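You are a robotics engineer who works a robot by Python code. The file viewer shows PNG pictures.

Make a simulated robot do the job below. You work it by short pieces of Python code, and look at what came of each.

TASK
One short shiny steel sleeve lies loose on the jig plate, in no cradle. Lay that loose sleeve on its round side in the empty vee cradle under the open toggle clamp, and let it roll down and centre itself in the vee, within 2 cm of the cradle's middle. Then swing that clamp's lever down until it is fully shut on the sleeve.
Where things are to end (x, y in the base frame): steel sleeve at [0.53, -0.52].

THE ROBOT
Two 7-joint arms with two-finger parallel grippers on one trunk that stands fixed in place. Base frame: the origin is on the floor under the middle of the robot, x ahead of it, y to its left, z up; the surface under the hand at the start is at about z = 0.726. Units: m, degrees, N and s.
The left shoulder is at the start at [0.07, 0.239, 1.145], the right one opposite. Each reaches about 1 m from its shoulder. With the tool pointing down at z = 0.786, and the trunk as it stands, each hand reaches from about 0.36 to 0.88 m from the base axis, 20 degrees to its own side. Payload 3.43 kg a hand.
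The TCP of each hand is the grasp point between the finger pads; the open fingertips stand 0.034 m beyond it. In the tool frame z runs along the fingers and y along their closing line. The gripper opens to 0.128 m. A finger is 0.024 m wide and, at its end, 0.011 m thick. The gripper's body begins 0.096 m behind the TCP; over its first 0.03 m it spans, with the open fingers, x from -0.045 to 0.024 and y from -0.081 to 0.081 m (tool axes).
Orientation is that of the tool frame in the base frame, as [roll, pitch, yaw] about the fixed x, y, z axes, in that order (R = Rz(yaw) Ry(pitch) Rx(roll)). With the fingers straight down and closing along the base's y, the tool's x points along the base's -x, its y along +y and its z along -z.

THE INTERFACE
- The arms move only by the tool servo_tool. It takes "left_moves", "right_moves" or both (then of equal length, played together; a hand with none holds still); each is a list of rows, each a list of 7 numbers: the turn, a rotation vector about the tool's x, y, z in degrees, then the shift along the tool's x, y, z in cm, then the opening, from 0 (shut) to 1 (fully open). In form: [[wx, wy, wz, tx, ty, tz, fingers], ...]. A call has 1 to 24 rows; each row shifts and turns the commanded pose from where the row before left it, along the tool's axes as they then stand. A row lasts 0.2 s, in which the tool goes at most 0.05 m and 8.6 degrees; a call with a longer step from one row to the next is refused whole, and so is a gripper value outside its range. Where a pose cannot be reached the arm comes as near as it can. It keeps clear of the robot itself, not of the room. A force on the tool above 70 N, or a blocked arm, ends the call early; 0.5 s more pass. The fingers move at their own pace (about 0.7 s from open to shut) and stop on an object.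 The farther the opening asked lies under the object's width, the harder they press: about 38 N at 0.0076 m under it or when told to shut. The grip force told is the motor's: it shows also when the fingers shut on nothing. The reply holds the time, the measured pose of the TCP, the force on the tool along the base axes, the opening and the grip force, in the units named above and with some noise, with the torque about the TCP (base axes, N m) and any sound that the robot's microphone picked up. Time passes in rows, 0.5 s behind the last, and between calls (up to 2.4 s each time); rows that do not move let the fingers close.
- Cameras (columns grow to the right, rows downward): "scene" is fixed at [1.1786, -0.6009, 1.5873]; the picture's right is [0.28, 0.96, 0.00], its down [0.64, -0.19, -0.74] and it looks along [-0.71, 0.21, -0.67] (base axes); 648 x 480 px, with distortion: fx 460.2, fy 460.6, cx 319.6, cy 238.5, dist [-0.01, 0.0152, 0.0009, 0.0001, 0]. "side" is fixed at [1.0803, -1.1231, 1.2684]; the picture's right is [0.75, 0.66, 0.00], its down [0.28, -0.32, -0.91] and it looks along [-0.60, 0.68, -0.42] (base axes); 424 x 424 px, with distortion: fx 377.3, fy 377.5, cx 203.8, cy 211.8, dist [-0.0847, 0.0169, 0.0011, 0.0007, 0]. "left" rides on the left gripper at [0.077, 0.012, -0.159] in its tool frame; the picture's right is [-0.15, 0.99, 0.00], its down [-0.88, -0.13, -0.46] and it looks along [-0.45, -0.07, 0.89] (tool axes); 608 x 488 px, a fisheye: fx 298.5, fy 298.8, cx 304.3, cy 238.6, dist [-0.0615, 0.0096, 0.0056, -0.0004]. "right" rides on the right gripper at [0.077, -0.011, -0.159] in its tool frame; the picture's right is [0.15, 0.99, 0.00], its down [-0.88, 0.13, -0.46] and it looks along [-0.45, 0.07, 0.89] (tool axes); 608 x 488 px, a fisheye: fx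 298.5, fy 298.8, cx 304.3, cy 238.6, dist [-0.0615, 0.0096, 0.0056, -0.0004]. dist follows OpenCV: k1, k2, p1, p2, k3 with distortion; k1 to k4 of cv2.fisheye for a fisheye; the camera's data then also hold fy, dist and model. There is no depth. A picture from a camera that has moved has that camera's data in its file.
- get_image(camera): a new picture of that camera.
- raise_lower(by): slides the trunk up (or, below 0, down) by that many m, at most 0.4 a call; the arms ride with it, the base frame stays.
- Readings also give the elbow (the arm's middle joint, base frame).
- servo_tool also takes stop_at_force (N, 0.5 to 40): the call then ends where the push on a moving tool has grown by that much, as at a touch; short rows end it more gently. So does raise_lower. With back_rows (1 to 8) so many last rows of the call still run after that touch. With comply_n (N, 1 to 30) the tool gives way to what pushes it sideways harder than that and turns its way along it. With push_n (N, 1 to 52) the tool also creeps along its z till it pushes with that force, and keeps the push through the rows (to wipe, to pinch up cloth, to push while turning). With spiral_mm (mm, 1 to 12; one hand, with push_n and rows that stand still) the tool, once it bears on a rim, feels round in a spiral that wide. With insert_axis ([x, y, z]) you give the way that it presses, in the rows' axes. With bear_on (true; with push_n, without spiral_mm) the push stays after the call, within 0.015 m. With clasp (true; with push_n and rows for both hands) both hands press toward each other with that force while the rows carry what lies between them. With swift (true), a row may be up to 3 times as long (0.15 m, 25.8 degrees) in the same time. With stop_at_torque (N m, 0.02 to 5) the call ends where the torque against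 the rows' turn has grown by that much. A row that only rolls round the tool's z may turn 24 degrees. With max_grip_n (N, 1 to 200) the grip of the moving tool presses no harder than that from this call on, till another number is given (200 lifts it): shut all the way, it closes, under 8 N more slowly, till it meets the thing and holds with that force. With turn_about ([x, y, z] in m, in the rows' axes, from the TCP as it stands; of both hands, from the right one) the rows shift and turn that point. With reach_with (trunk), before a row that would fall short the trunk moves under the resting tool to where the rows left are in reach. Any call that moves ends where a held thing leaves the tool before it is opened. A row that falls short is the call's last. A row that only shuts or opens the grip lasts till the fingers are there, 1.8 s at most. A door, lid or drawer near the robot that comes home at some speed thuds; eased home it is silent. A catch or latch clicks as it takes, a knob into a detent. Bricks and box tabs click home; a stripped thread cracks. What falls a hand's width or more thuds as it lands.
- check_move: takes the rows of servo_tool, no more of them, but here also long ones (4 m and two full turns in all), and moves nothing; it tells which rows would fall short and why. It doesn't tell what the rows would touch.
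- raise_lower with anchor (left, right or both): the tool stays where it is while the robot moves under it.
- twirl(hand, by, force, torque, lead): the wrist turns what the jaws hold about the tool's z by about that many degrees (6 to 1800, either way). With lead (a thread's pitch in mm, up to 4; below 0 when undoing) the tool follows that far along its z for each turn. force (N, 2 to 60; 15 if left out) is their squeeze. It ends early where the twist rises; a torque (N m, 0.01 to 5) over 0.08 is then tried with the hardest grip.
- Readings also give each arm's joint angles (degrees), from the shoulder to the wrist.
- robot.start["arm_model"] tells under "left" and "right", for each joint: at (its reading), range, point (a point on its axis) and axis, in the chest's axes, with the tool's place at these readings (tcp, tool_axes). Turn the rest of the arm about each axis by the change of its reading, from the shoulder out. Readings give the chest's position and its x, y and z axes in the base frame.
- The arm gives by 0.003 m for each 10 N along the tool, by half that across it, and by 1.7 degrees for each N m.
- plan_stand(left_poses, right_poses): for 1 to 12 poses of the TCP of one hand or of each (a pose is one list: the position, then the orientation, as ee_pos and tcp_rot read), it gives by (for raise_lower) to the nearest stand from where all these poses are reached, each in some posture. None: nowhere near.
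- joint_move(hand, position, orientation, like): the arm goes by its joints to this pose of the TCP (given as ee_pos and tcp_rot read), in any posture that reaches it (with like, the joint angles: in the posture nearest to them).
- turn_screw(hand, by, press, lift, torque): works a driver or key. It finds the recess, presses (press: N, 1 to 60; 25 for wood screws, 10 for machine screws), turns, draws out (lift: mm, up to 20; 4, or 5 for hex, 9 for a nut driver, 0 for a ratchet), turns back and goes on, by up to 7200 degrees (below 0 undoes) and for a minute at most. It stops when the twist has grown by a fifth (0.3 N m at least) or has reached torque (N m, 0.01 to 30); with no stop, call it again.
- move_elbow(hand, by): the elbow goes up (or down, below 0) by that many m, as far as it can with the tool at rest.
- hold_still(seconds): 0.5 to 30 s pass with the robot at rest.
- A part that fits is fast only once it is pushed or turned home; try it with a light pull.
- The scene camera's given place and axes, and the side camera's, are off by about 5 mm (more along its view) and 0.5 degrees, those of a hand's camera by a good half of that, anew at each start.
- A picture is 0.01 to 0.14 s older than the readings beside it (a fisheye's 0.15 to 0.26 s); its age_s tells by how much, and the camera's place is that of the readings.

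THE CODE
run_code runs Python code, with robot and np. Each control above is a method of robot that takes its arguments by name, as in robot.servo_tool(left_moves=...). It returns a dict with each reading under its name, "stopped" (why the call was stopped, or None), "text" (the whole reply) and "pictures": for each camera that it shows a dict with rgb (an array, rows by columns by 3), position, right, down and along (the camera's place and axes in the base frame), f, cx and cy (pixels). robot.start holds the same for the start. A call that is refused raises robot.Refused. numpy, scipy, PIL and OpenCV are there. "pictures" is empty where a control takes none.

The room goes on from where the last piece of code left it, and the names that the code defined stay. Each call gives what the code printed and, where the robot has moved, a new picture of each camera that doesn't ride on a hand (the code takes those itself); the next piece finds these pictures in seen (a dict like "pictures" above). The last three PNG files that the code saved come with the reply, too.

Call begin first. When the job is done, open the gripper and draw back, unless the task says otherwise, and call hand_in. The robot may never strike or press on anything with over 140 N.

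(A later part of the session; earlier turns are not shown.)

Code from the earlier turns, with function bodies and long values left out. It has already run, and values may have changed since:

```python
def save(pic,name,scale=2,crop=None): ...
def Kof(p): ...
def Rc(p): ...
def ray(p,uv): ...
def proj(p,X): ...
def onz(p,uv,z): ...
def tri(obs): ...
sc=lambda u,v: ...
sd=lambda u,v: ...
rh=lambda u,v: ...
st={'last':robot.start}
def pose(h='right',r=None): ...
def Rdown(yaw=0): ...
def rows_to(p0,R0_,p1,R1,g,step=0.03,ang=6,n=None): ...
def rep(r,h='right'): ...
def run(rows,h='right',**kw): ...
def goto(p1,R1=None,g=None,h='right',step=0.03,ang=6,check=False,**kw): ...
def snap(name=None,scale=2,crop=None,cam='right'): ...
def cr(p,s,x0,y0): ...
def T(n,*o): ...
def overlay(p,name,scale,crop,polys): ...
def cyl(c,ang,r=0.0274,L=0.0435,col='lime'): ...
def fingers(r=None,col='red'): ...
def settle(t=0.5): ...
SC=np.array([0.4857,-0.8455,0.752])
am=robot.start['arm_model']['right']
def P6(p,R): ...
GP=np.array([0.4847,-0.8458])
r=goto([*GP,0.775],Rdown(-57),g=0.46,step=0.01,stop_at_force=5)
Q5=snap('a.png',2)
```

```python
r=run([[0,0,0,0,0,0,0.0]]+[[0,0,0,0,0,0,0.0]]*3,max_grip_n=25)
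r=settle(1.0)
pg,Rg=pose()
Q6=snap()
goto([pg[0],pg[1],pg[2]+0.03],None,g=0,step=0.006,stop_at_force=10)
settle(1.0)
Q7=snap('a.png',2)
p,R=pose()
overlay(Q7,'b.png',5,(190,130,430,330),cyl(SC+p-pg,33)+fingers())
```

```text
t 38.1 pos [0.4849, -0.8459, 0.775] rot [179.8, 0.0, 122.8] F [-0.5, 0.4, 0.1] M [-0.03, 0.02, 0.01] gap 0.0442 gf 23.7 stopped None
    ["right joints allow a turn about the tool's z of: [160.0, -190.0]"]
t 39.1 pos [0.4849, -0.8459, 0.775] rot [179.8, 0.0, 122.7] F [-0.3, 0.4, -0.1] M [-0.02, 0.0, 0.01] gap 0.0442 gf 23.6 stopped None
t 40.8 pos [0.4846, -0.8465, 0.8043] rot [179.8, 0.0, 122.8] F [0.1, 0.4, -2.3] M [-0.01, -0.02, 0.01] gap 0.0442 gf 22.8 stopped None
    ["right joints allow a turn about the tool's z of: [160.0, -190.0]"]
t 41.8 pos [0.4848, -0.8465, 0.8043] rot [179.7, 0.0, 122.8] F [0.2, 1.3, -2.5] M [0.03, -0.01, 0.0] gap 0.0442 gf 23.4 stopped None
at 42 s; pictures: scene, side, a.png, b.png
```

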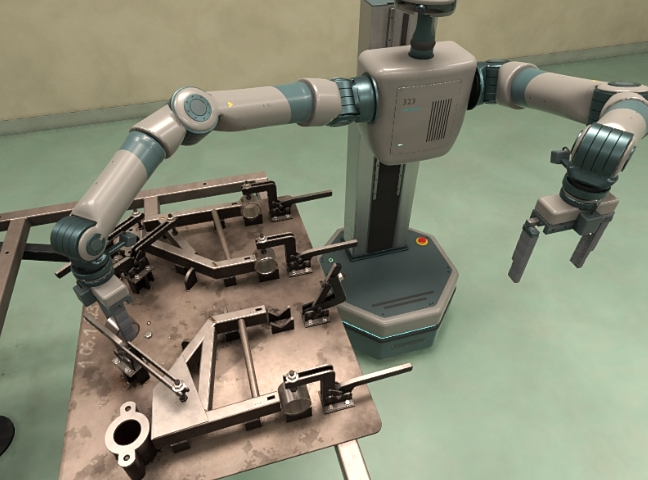

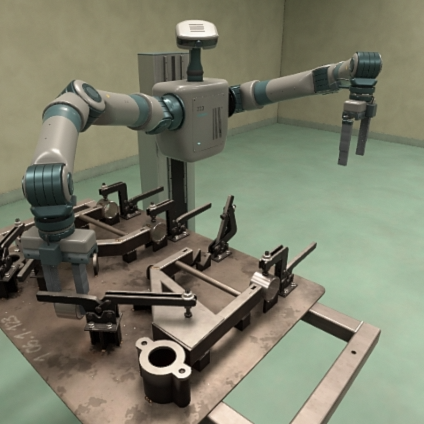

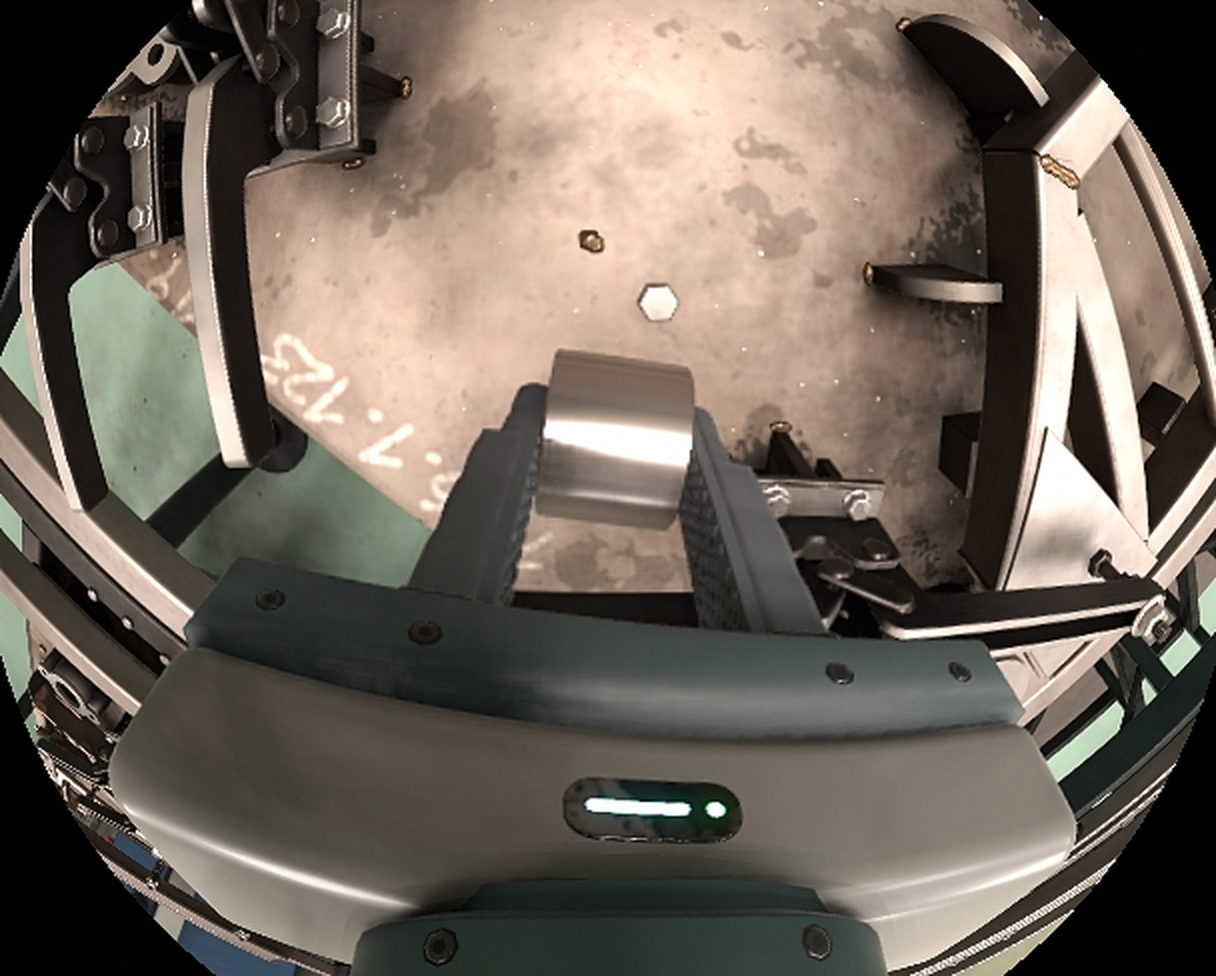

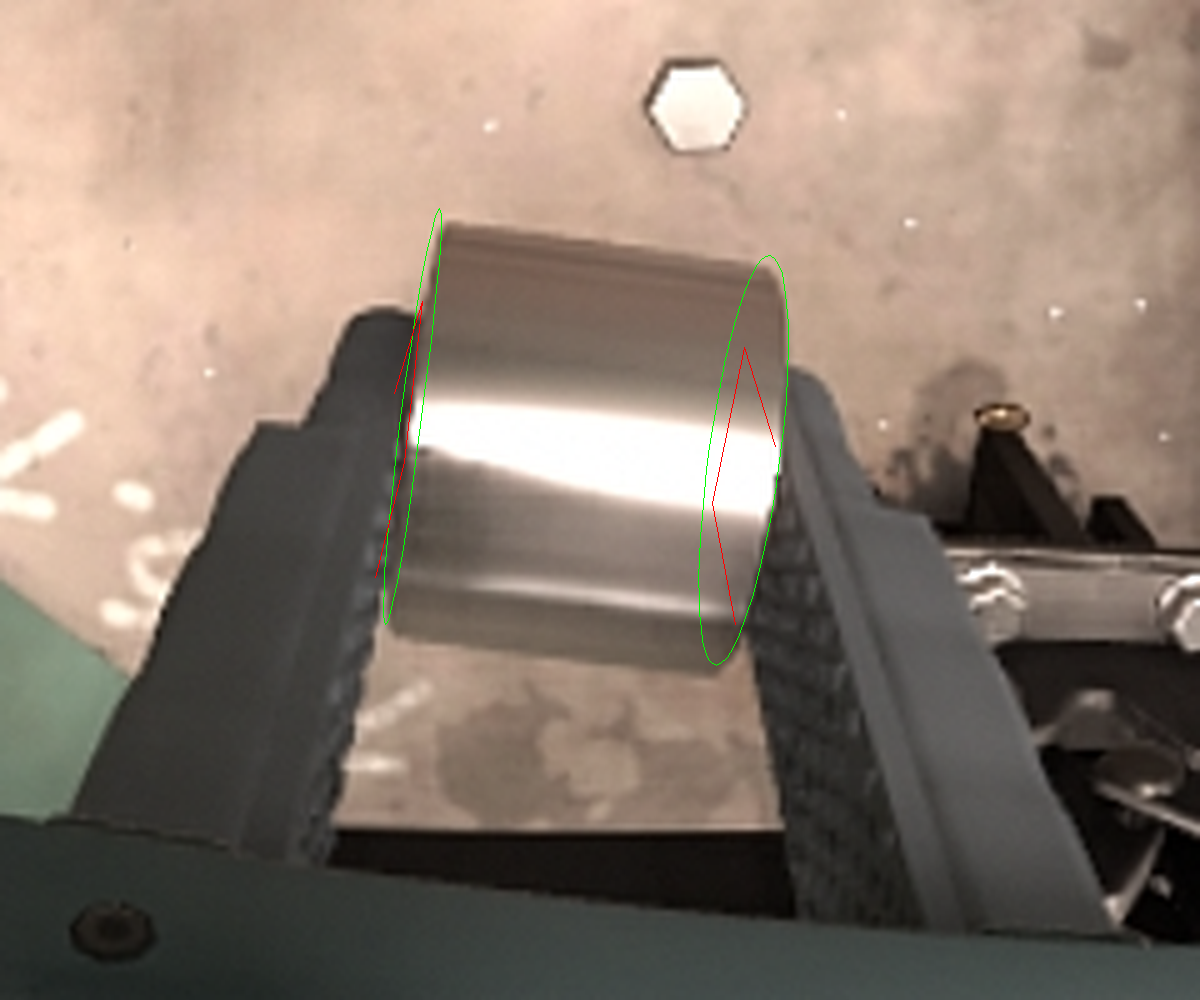

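```python
lat=np.array([np.cos(np.radians(123)),np.sin(np.radians(123)),0])
p,R=pose()
goto(p+0.02*lat,None,g=0,step=0.007,stop_at_force=8)
p,R=pose()
goto([p[0],p[1],0.95],None,g=0,step=0.02)
goto([0.529,-0.53,0.95],Rdown(-90),g=0,step=0.025,check=True)
goto([0.529,-0.53,0.95],Rdown(-90),g=0,step=0.025)
settle()
print(st['last']['right_joint angles'])
V1=snap('a.png',2)
```

```text
t 43.1 pos [0.4744, -0.8296, 0.8038] rot [179.8, 0.0, 122.8] F [-0.1, -0.7, -2.2] M [0.0, -0.04, 0.02] gap 0.0442 gf 23.4 stopped None
    ["right joints allow a turn about the tool's z of: [160.0, -200.0]"]
t 45.2 pos [0.4748, -0.8302, 0.9501] rot [179.7, 0.0, 122.7] F [-0.4, 0.9, -2.8] M [0.0, -0.01, 0.01] gap 0.0442 gf 23.6 stopped None
    ["right joints allow a turn about the tool's z of: [160.0, -190.0]"]
every row is in reach
t 48.9 pos [0.5271, -0.5289, 0.9482] rot [-179.8, 0.1, 90.6] F [-0.1, 0.3, -2.2] M [0.02, 0.01, -0.01] gap 0.0442 gf 23.2 stopped None
    ["right joints allow a turn about the tool's z of: [80.0, -280.0]"]
t 49.4 pos [0.5281, -0.5302, 0.9498] rot [-179.8, 0.1, 90.6] F [-0.8, -0.1, -2.7] M [0.0, 0.02, -0.01] gap 0.0442 gf 23.0 stopped None
[-19.7, 133.3, 4.5, 96.5, 130.4, -69.3, 98.0]
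at 49 s; pictures: scene, side, a.png
```

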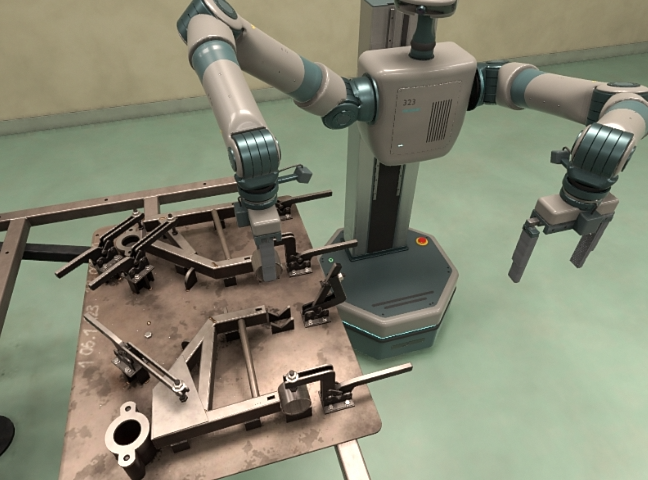

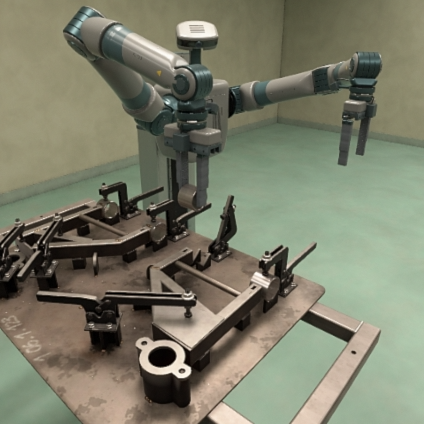

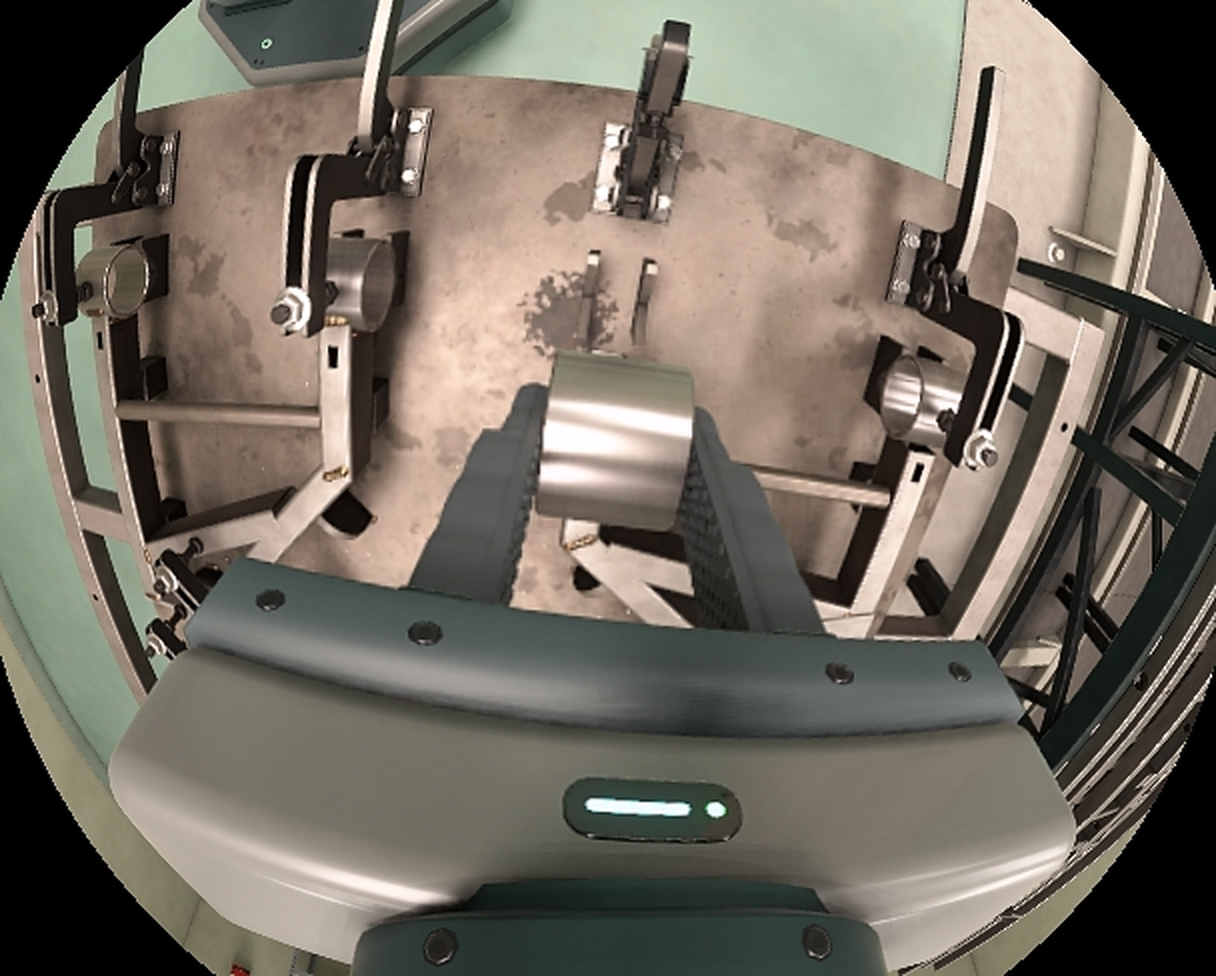

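```python
goto([0.529,-0.55,0.87],Rdown(-90),g=0,step=0.015)
settle()
V2=snap('a.png',2)
def vee(xs=(0.512,0.5464),y=-0.514,zb=0.737,zt=0.758,col='cyan'):
    return [(np.array([[x,y+0.0255,zt],[x,y+0.021,zt],[x,y,zb],[x,y-0.021,zt]]),col) for x in xs]
off=Rg.inv().apply(SC-pg); print(off)
p,R=pose()
overlay(V2,'b.png',6,(220,40,420,240),cyl(p+R.apply(off),0)+vee()+fingers())
overlay(V1,'c.png',6,(220,0,420,200),vee())
```

```text
t 51.1 pos [0.5286, -0.5489, 0.868] rot [-180.0, 0.2, 89.6] F [-1.1, -0.8, -2.8] M [-0.01, 0.0, 0.01] gap 0.0442 gf 24.2 stopped None
    ["right joints allow a turn about the tool's z of: [90.0, -280.0]"]
t 51.6 pos [0.5287, -0.5491, 0.8681] rot [-180.0, 0.2, 89.6] F [-0.8, 0.2, -2.5] M [-0.01, 0.03, -0.01] gap 0.0442 gf 23.4 stopped None
[-0.0001  0.0008  0.023 ]
at 52 s; pictures: scene, side, a.png, b.png, c.png
```

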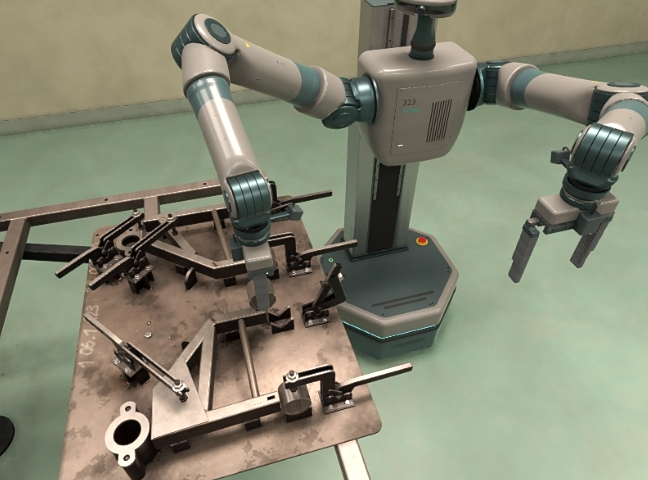

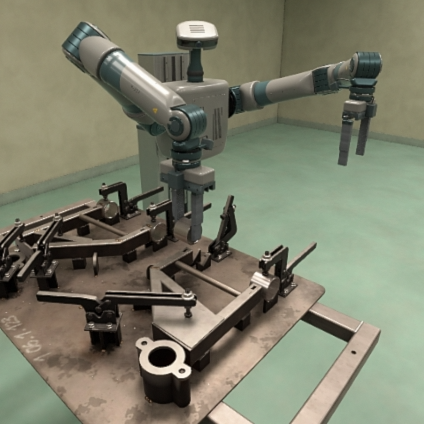

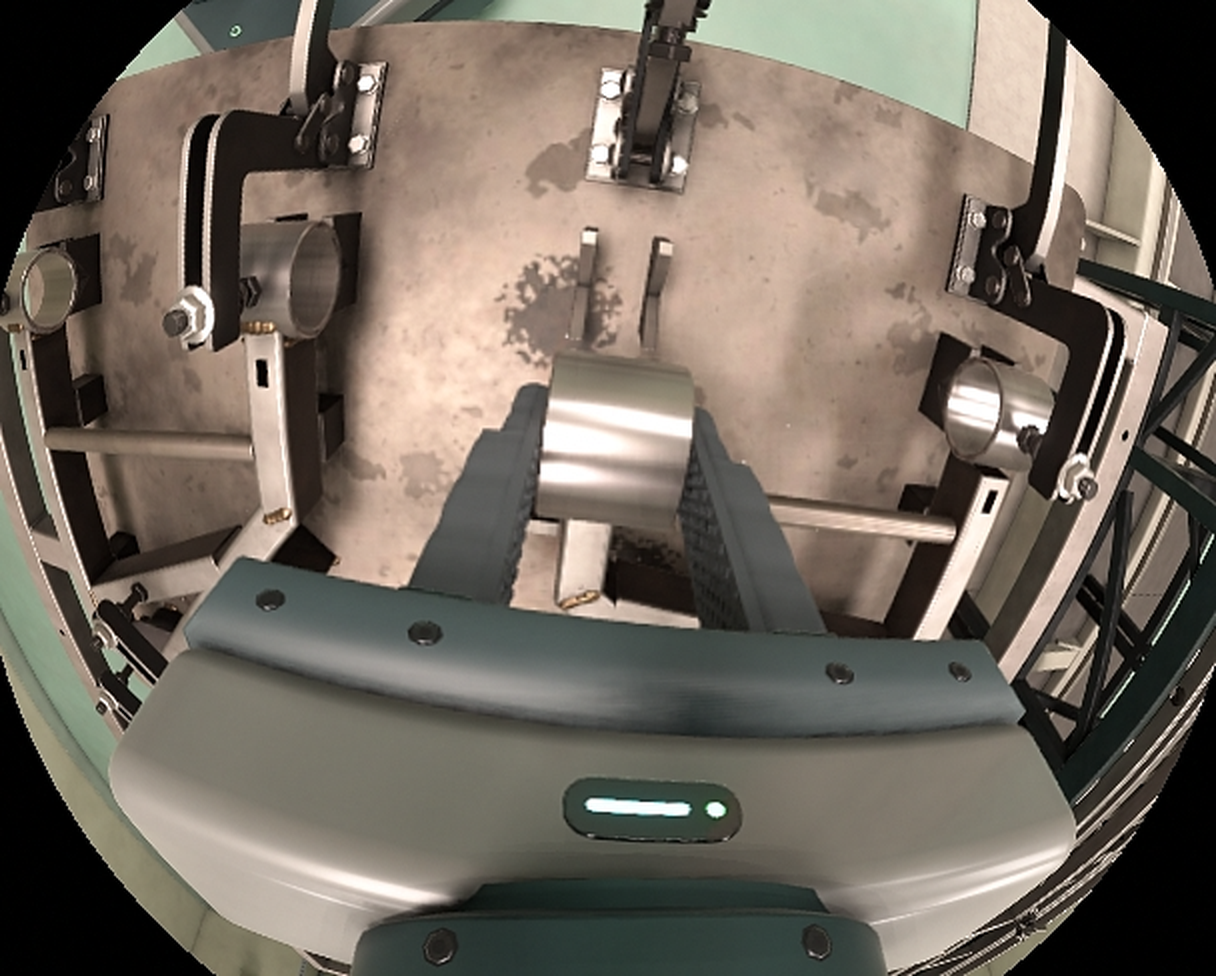

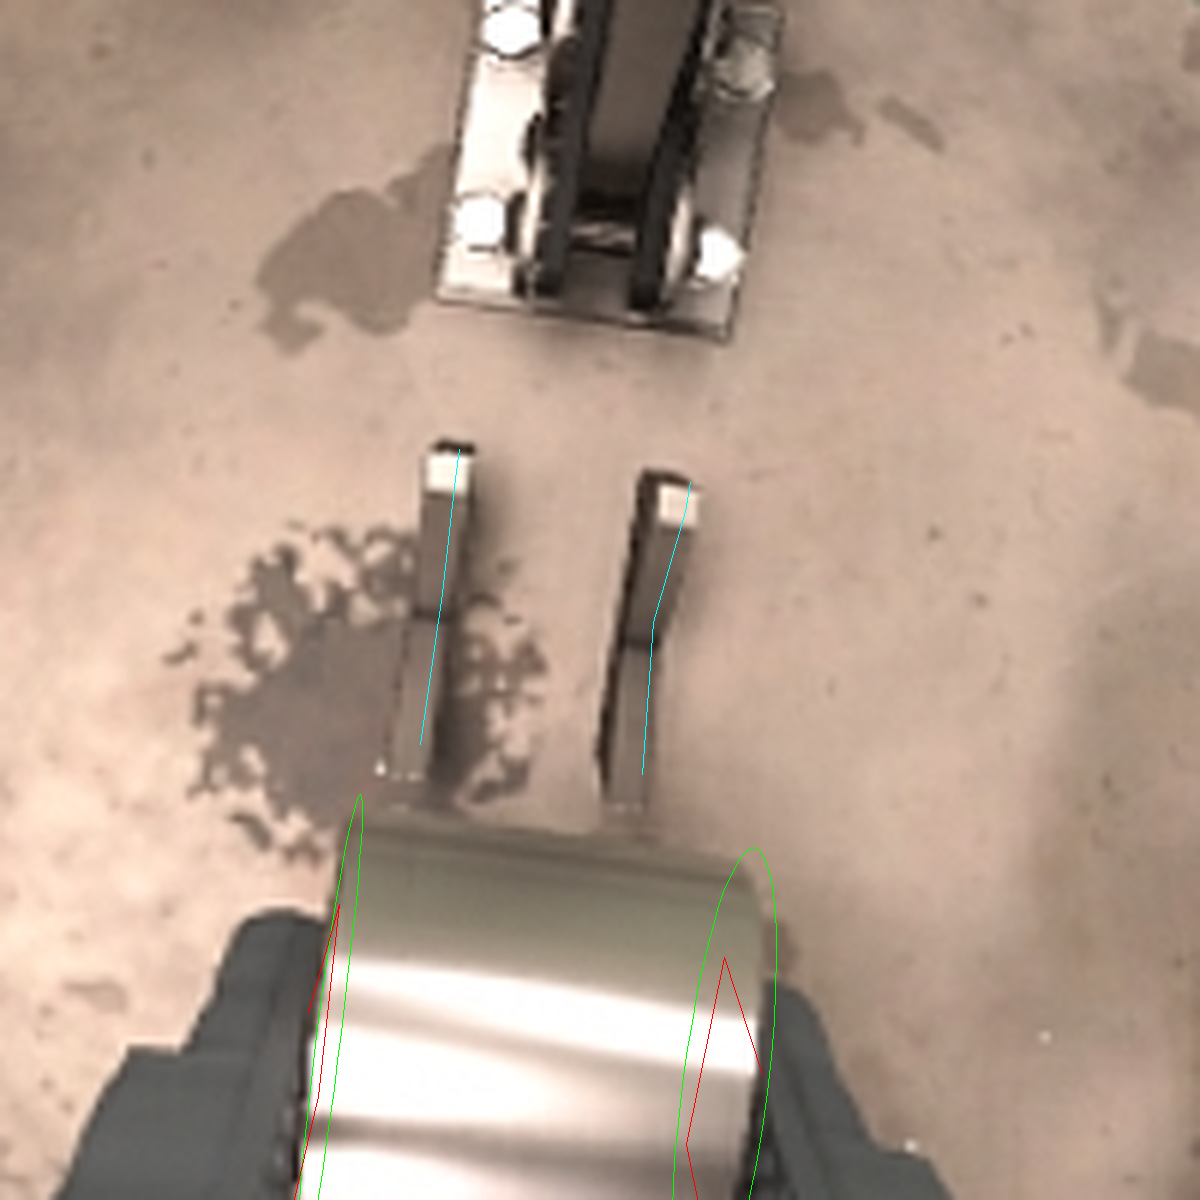

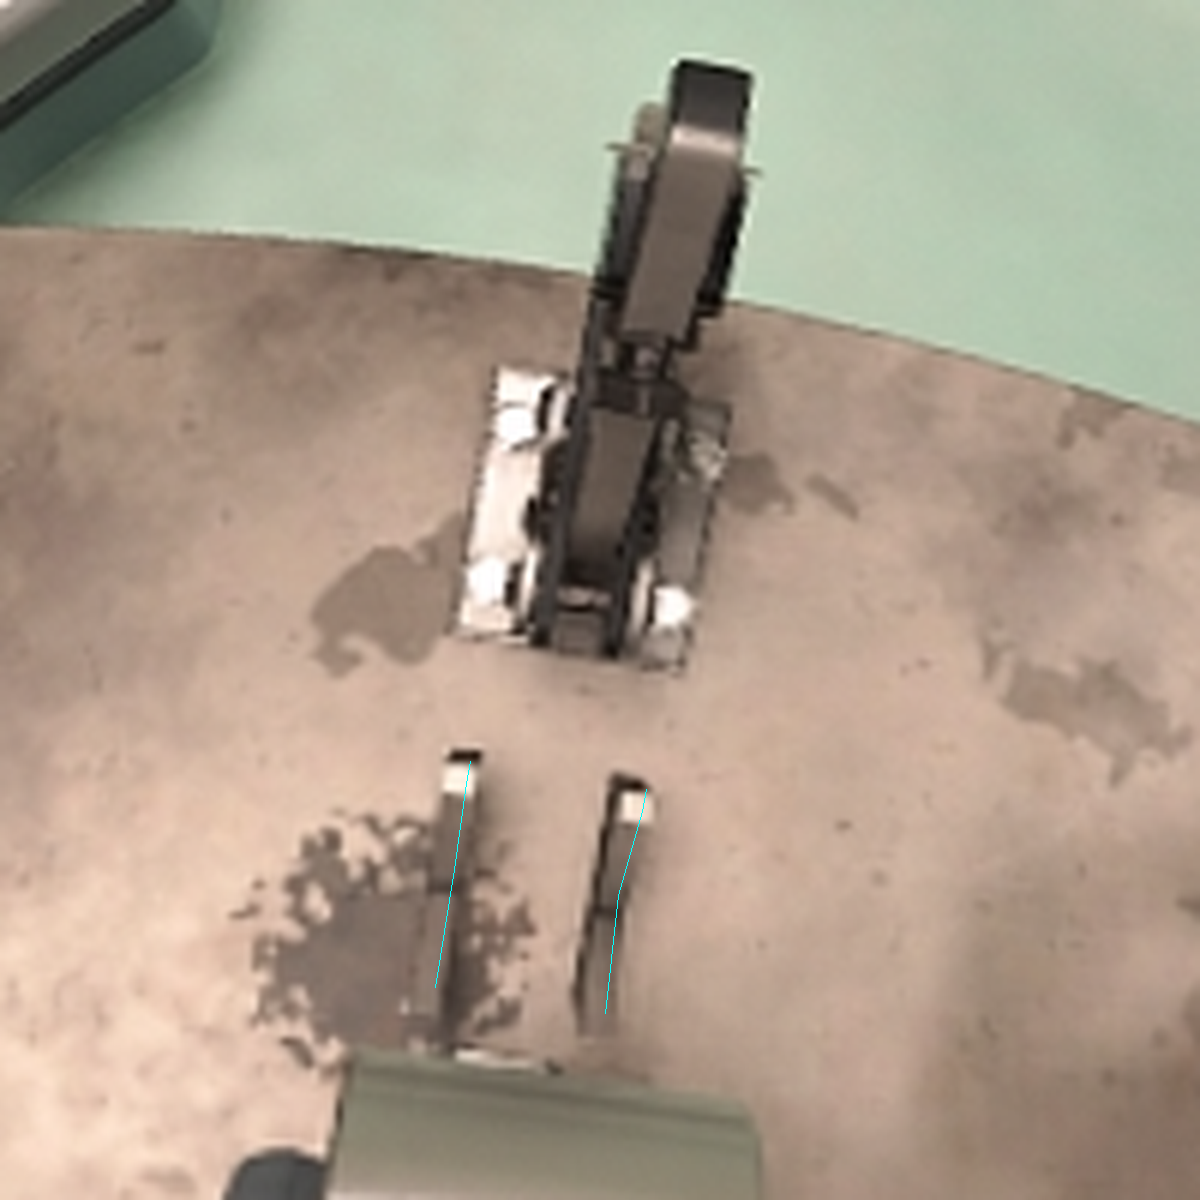

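```python
goto([0.5285,-0.510,0.85],Rdown(-90),g=0,step=0.012)
goto([0.5285,-0.510,0.825],Rdown(-90),g=0,step=0.006,stop_at_force=4)
settle()
V3=snap('a.png',2)
p,R=pose()
overlay(V3,'b.png',6,(220,80,420,280),cyl(p+R.apply(off),0)+vee()+fingers())
```

```text
t 52.9 pos [0.5273, -0.5094, 0.8503] rot [180.0, 0.1, 89.9] F [0.4, -0.7, -2.0] M [0.03, -0.01, 0.0] gap 0.0442 gf 23.2 stopped None
    ["right joints allow a turn about the tool's z of: [80.0, -290.0]"]
t 54.4 pos [0.5291, -0.5089, 0.824] rot [-179.9, 0.0, 89.9] F [-0.3, -0.1, -1.6] M [0.04, 0.0, 0.03] gap 0.0442 gf 23.8 stopped None
    ["right joints allow a turn about the tool's z of: [80.0, -290.0]"]
t 54.9 pos [0.529, -0.5088, 0.824] rot [-179.9, 0.0, 89.9] F [0.5, 0.2, -3.0] M [0.01, 0.02, -0.03] gap 0.0442 gf 23.4 stopped None
at 55 s; pictures: scene, side, a.png, b.png
```

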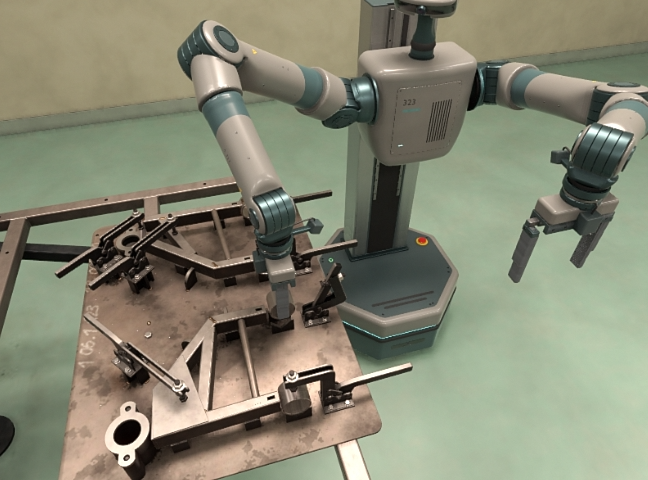

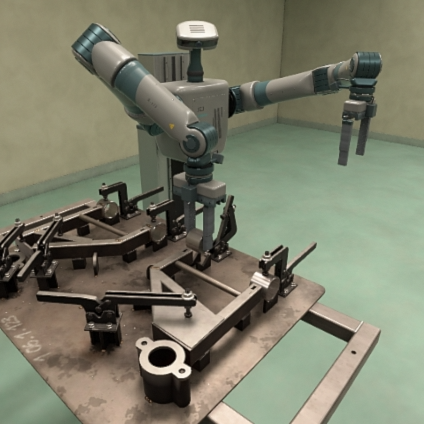

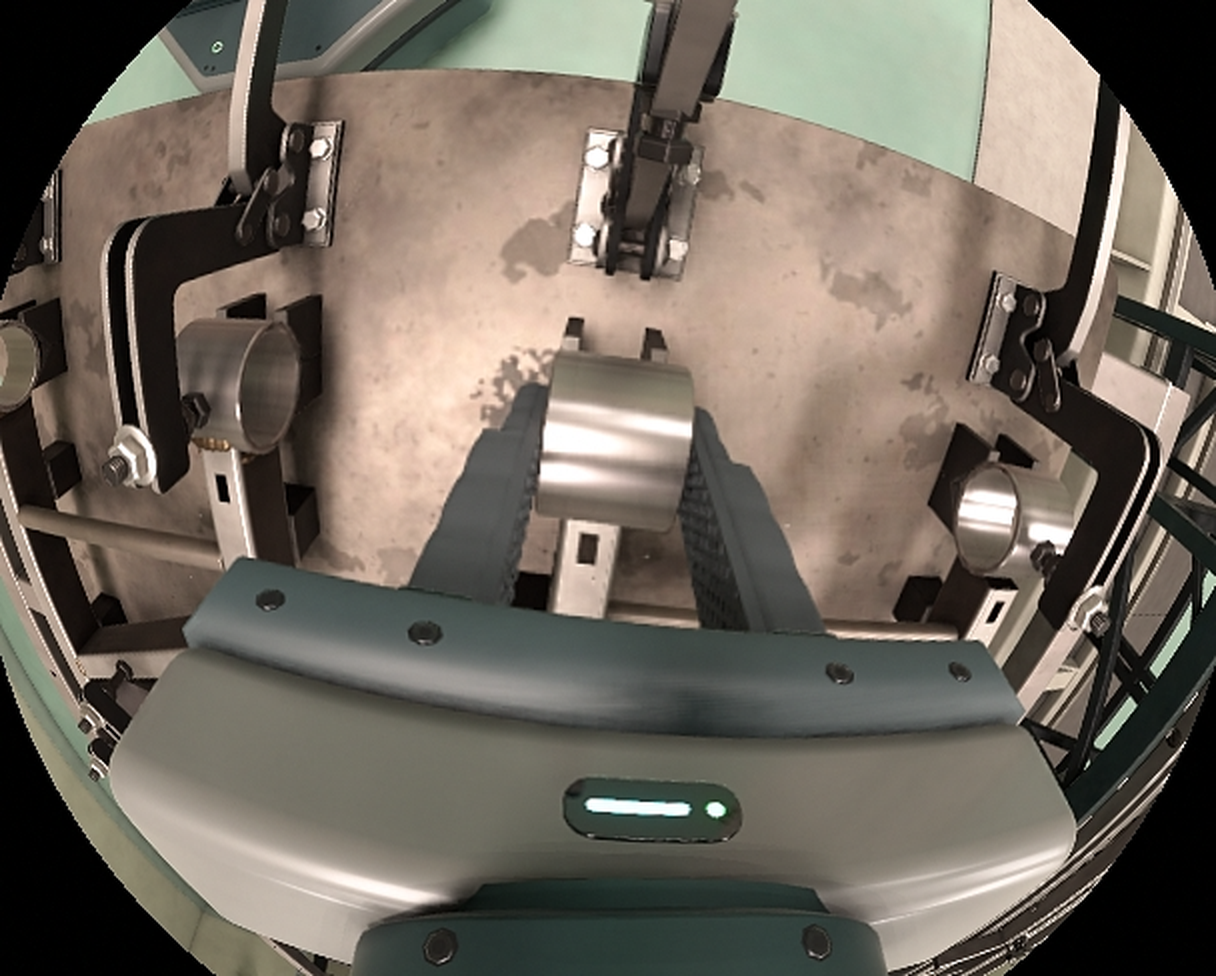

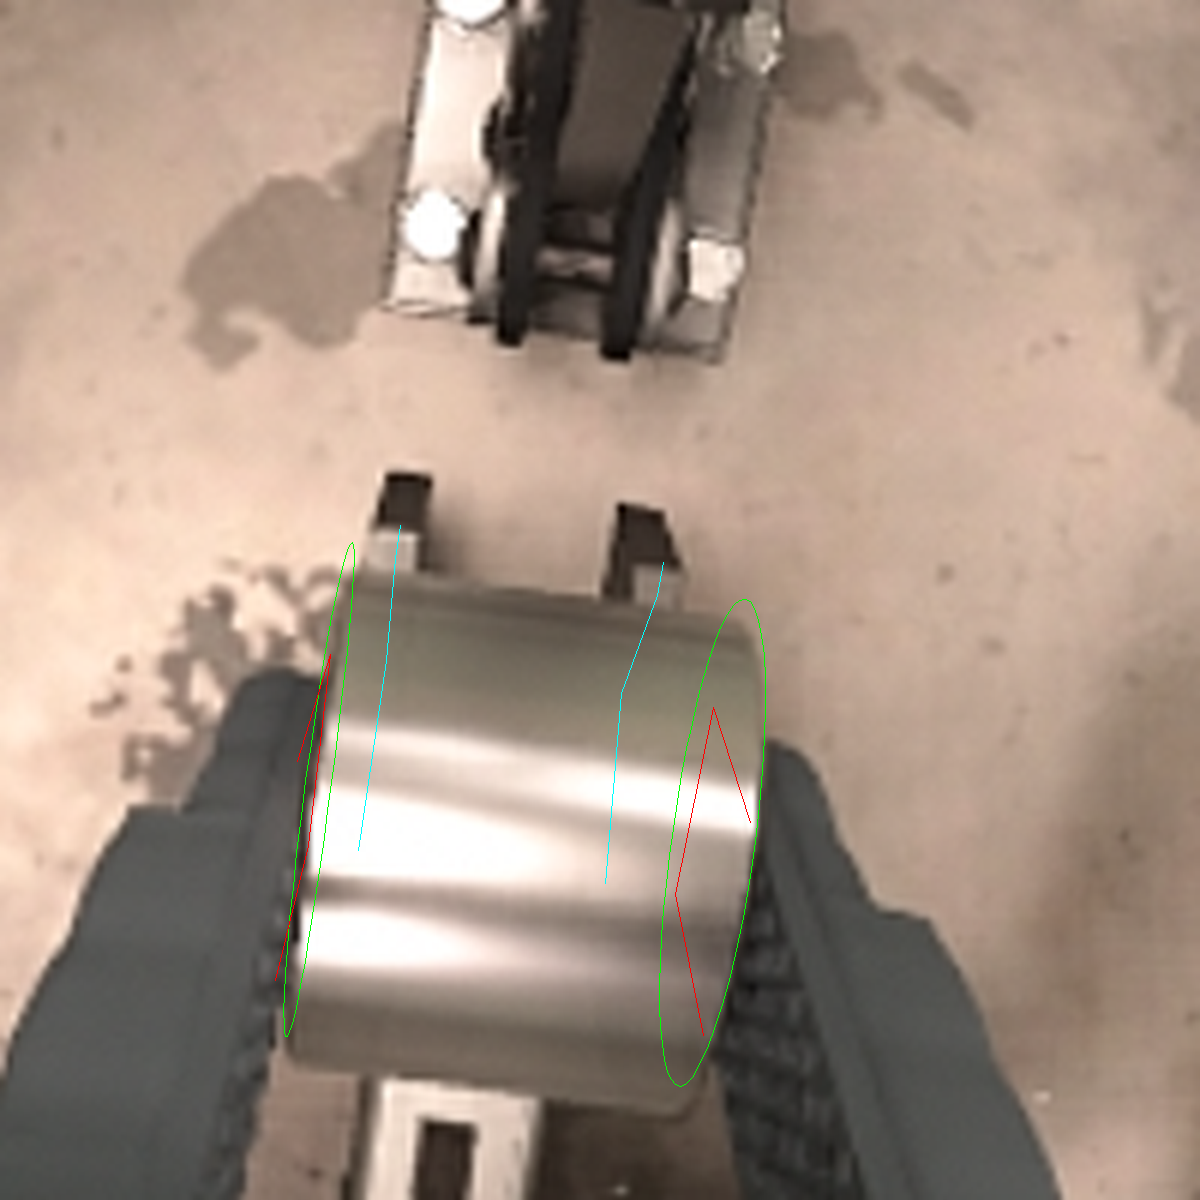

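```python
r=goto([0.528,-0.5088,0.797],Rdown(-90),g=0,step=0.002,stop_at_force=3.5)
settle(1.0)
V4=snap('a.png',2)
p,R=pose()
overlay(V4,'b.png',6,(220,100,420,300),cyl(p+R.apply(off),0)+vee()+fingers())
```

```text
t 58.1 pos [0.5294, -0.5096, 0.8045] rot [180.0, 0.2, 89.8] F [1.3, -2.5, -0.6] M [-0.07, -0.07, -0.01] gap 0.0439 gf 23.4 stopped stopped in row 13 (right hand): the force on the tool changed by as much as was asked; the commanded pose now lies on the row's line, as far along as the tool got
    ["right joints allow a turn about the tool's z of: [80.0, -290.0]", "stopped in row 13 (right hand): the force on the tool changed by as much as was asked; the commanded pose now lies on the row's line, as far along as the tool got"]
t 59.1 pos [0.5286, -0.5105, 0.8055] rot [179.9, -0.3, 90.3] F [1.4, -2.1, -1.4] M [-0.07, -0.02, -0.01] gap 0.0439 gf 23.2 stopped None
at 59 s; pictures: scene, side, a.png, b.png
```

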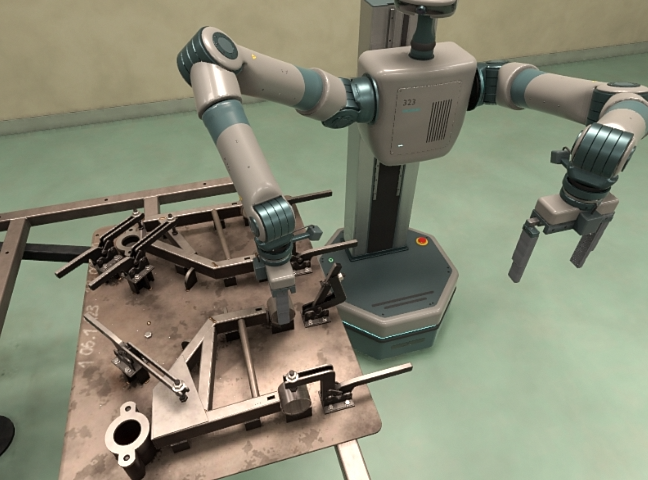

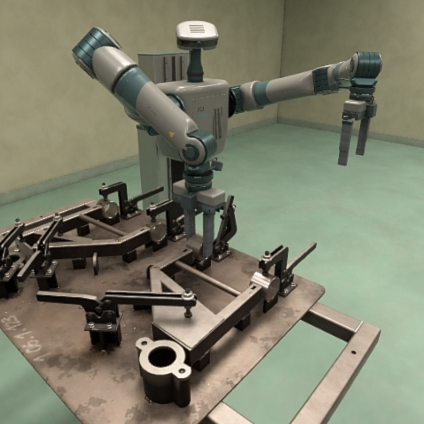

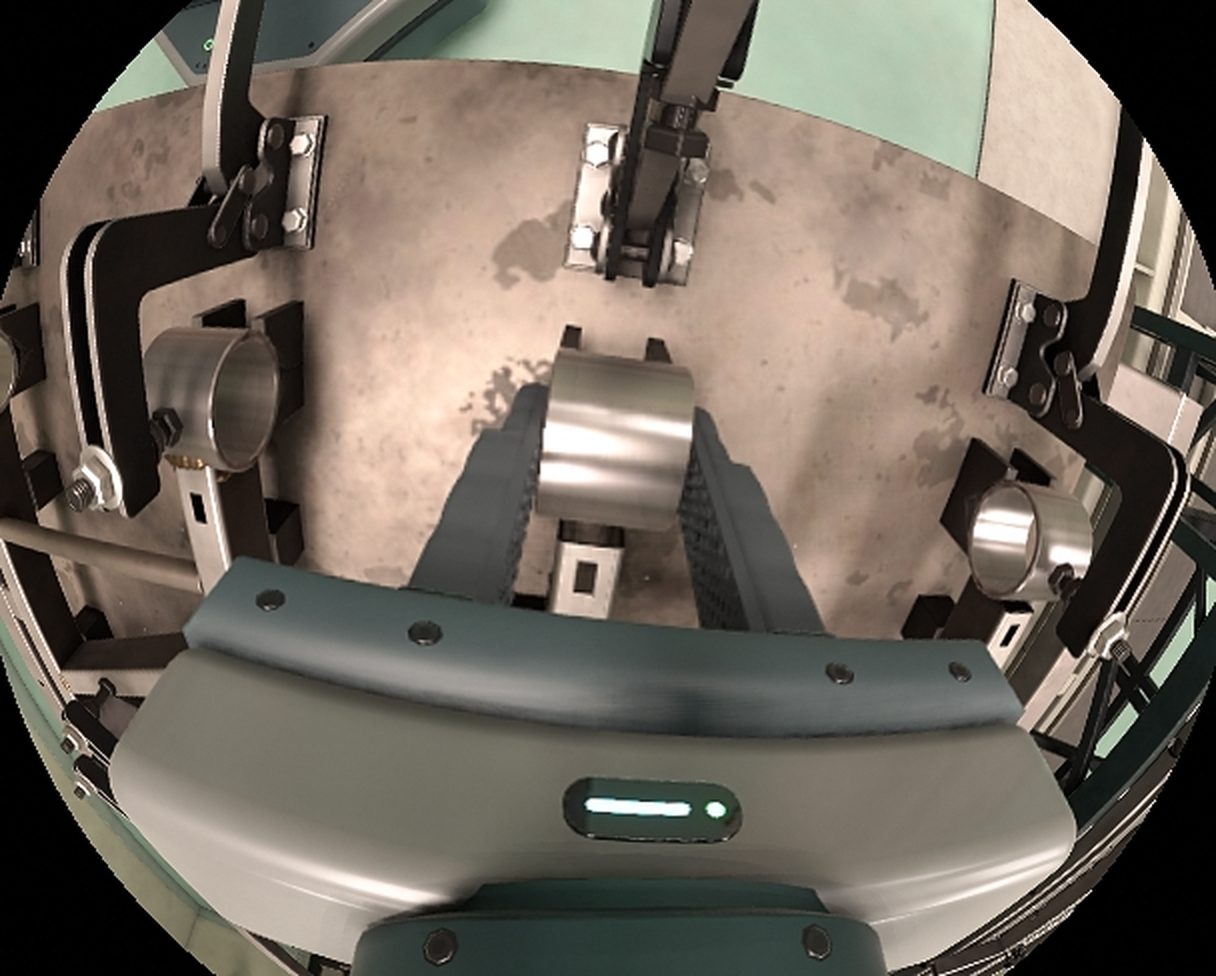

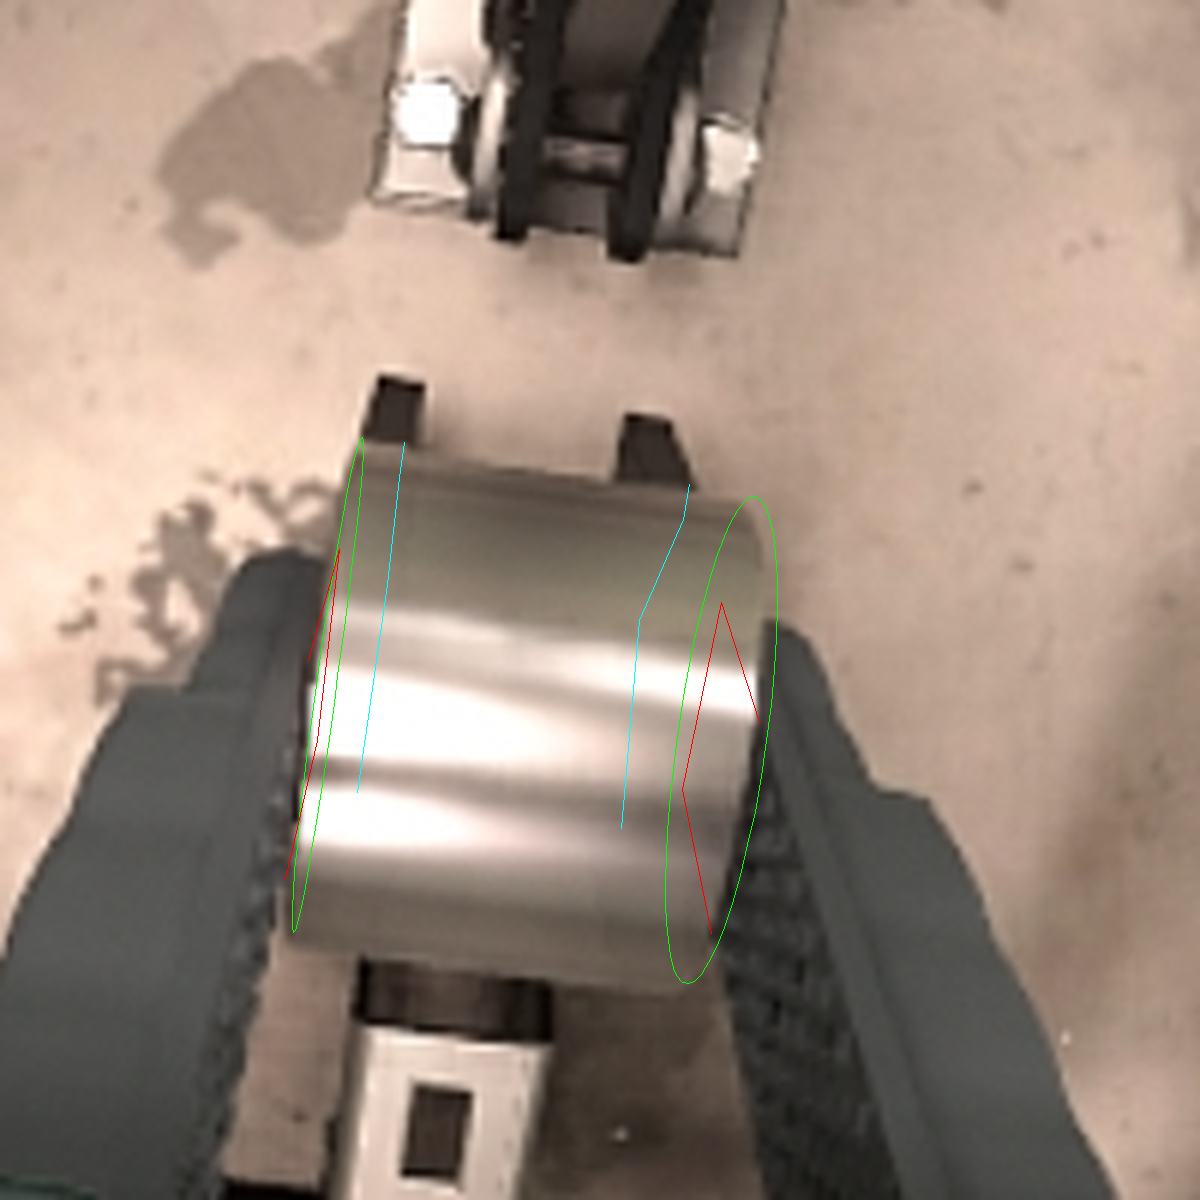

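```python
run([[0,0,0,0,-0.075,0,0.0]]*2)
run([[0,0,0,0,0,0,0.37],[0,0,0,0,0,0,0.40],[0,0,0,0,0,0,0.45],[0,0,0,0,0,0,0.52]])
settle(1.5)
V5=snap('a.png',2)
overlay(V5,'b.png',6,(220,100,420,300),cyl([0.529,-0.514,0.777],0)+vee()+fingers())
```

```text
t 59.9 pos [0.5257, -0.5096, 0.8062] rot [179.9, -0.4, 90.4] F [0.7, -1.8, -1.2] M [0.04, -0.04, -0.02] gap 0.0439 gf 23.4 stopped None
    ["right joints allow a turn about the tool's z of: [80.0, -290.0]"]
t 61.2 pos [0.5254, -0.5091, 0.8057] rot [179.7, -0.2, 90.3] F [-0.1, 0.5, 0.1] M [-0.02, 0.0, -0.01] gap 0.0666 gf 0.0 stopped None
    ["right joints allow a turn about the tool's z of: [80.0, -290.0]"]
t 62.7 pos [0.526, -0.5092, 0.8052] rot [179.7, -0.2, 90.3] F [-0.7, -0.6, 0.1] M [0.0, -0.01, 0.01] gap 0.0666 gf 0.1 stopped None
at 63 s; pictures: scene, side, a.png, b.png
```

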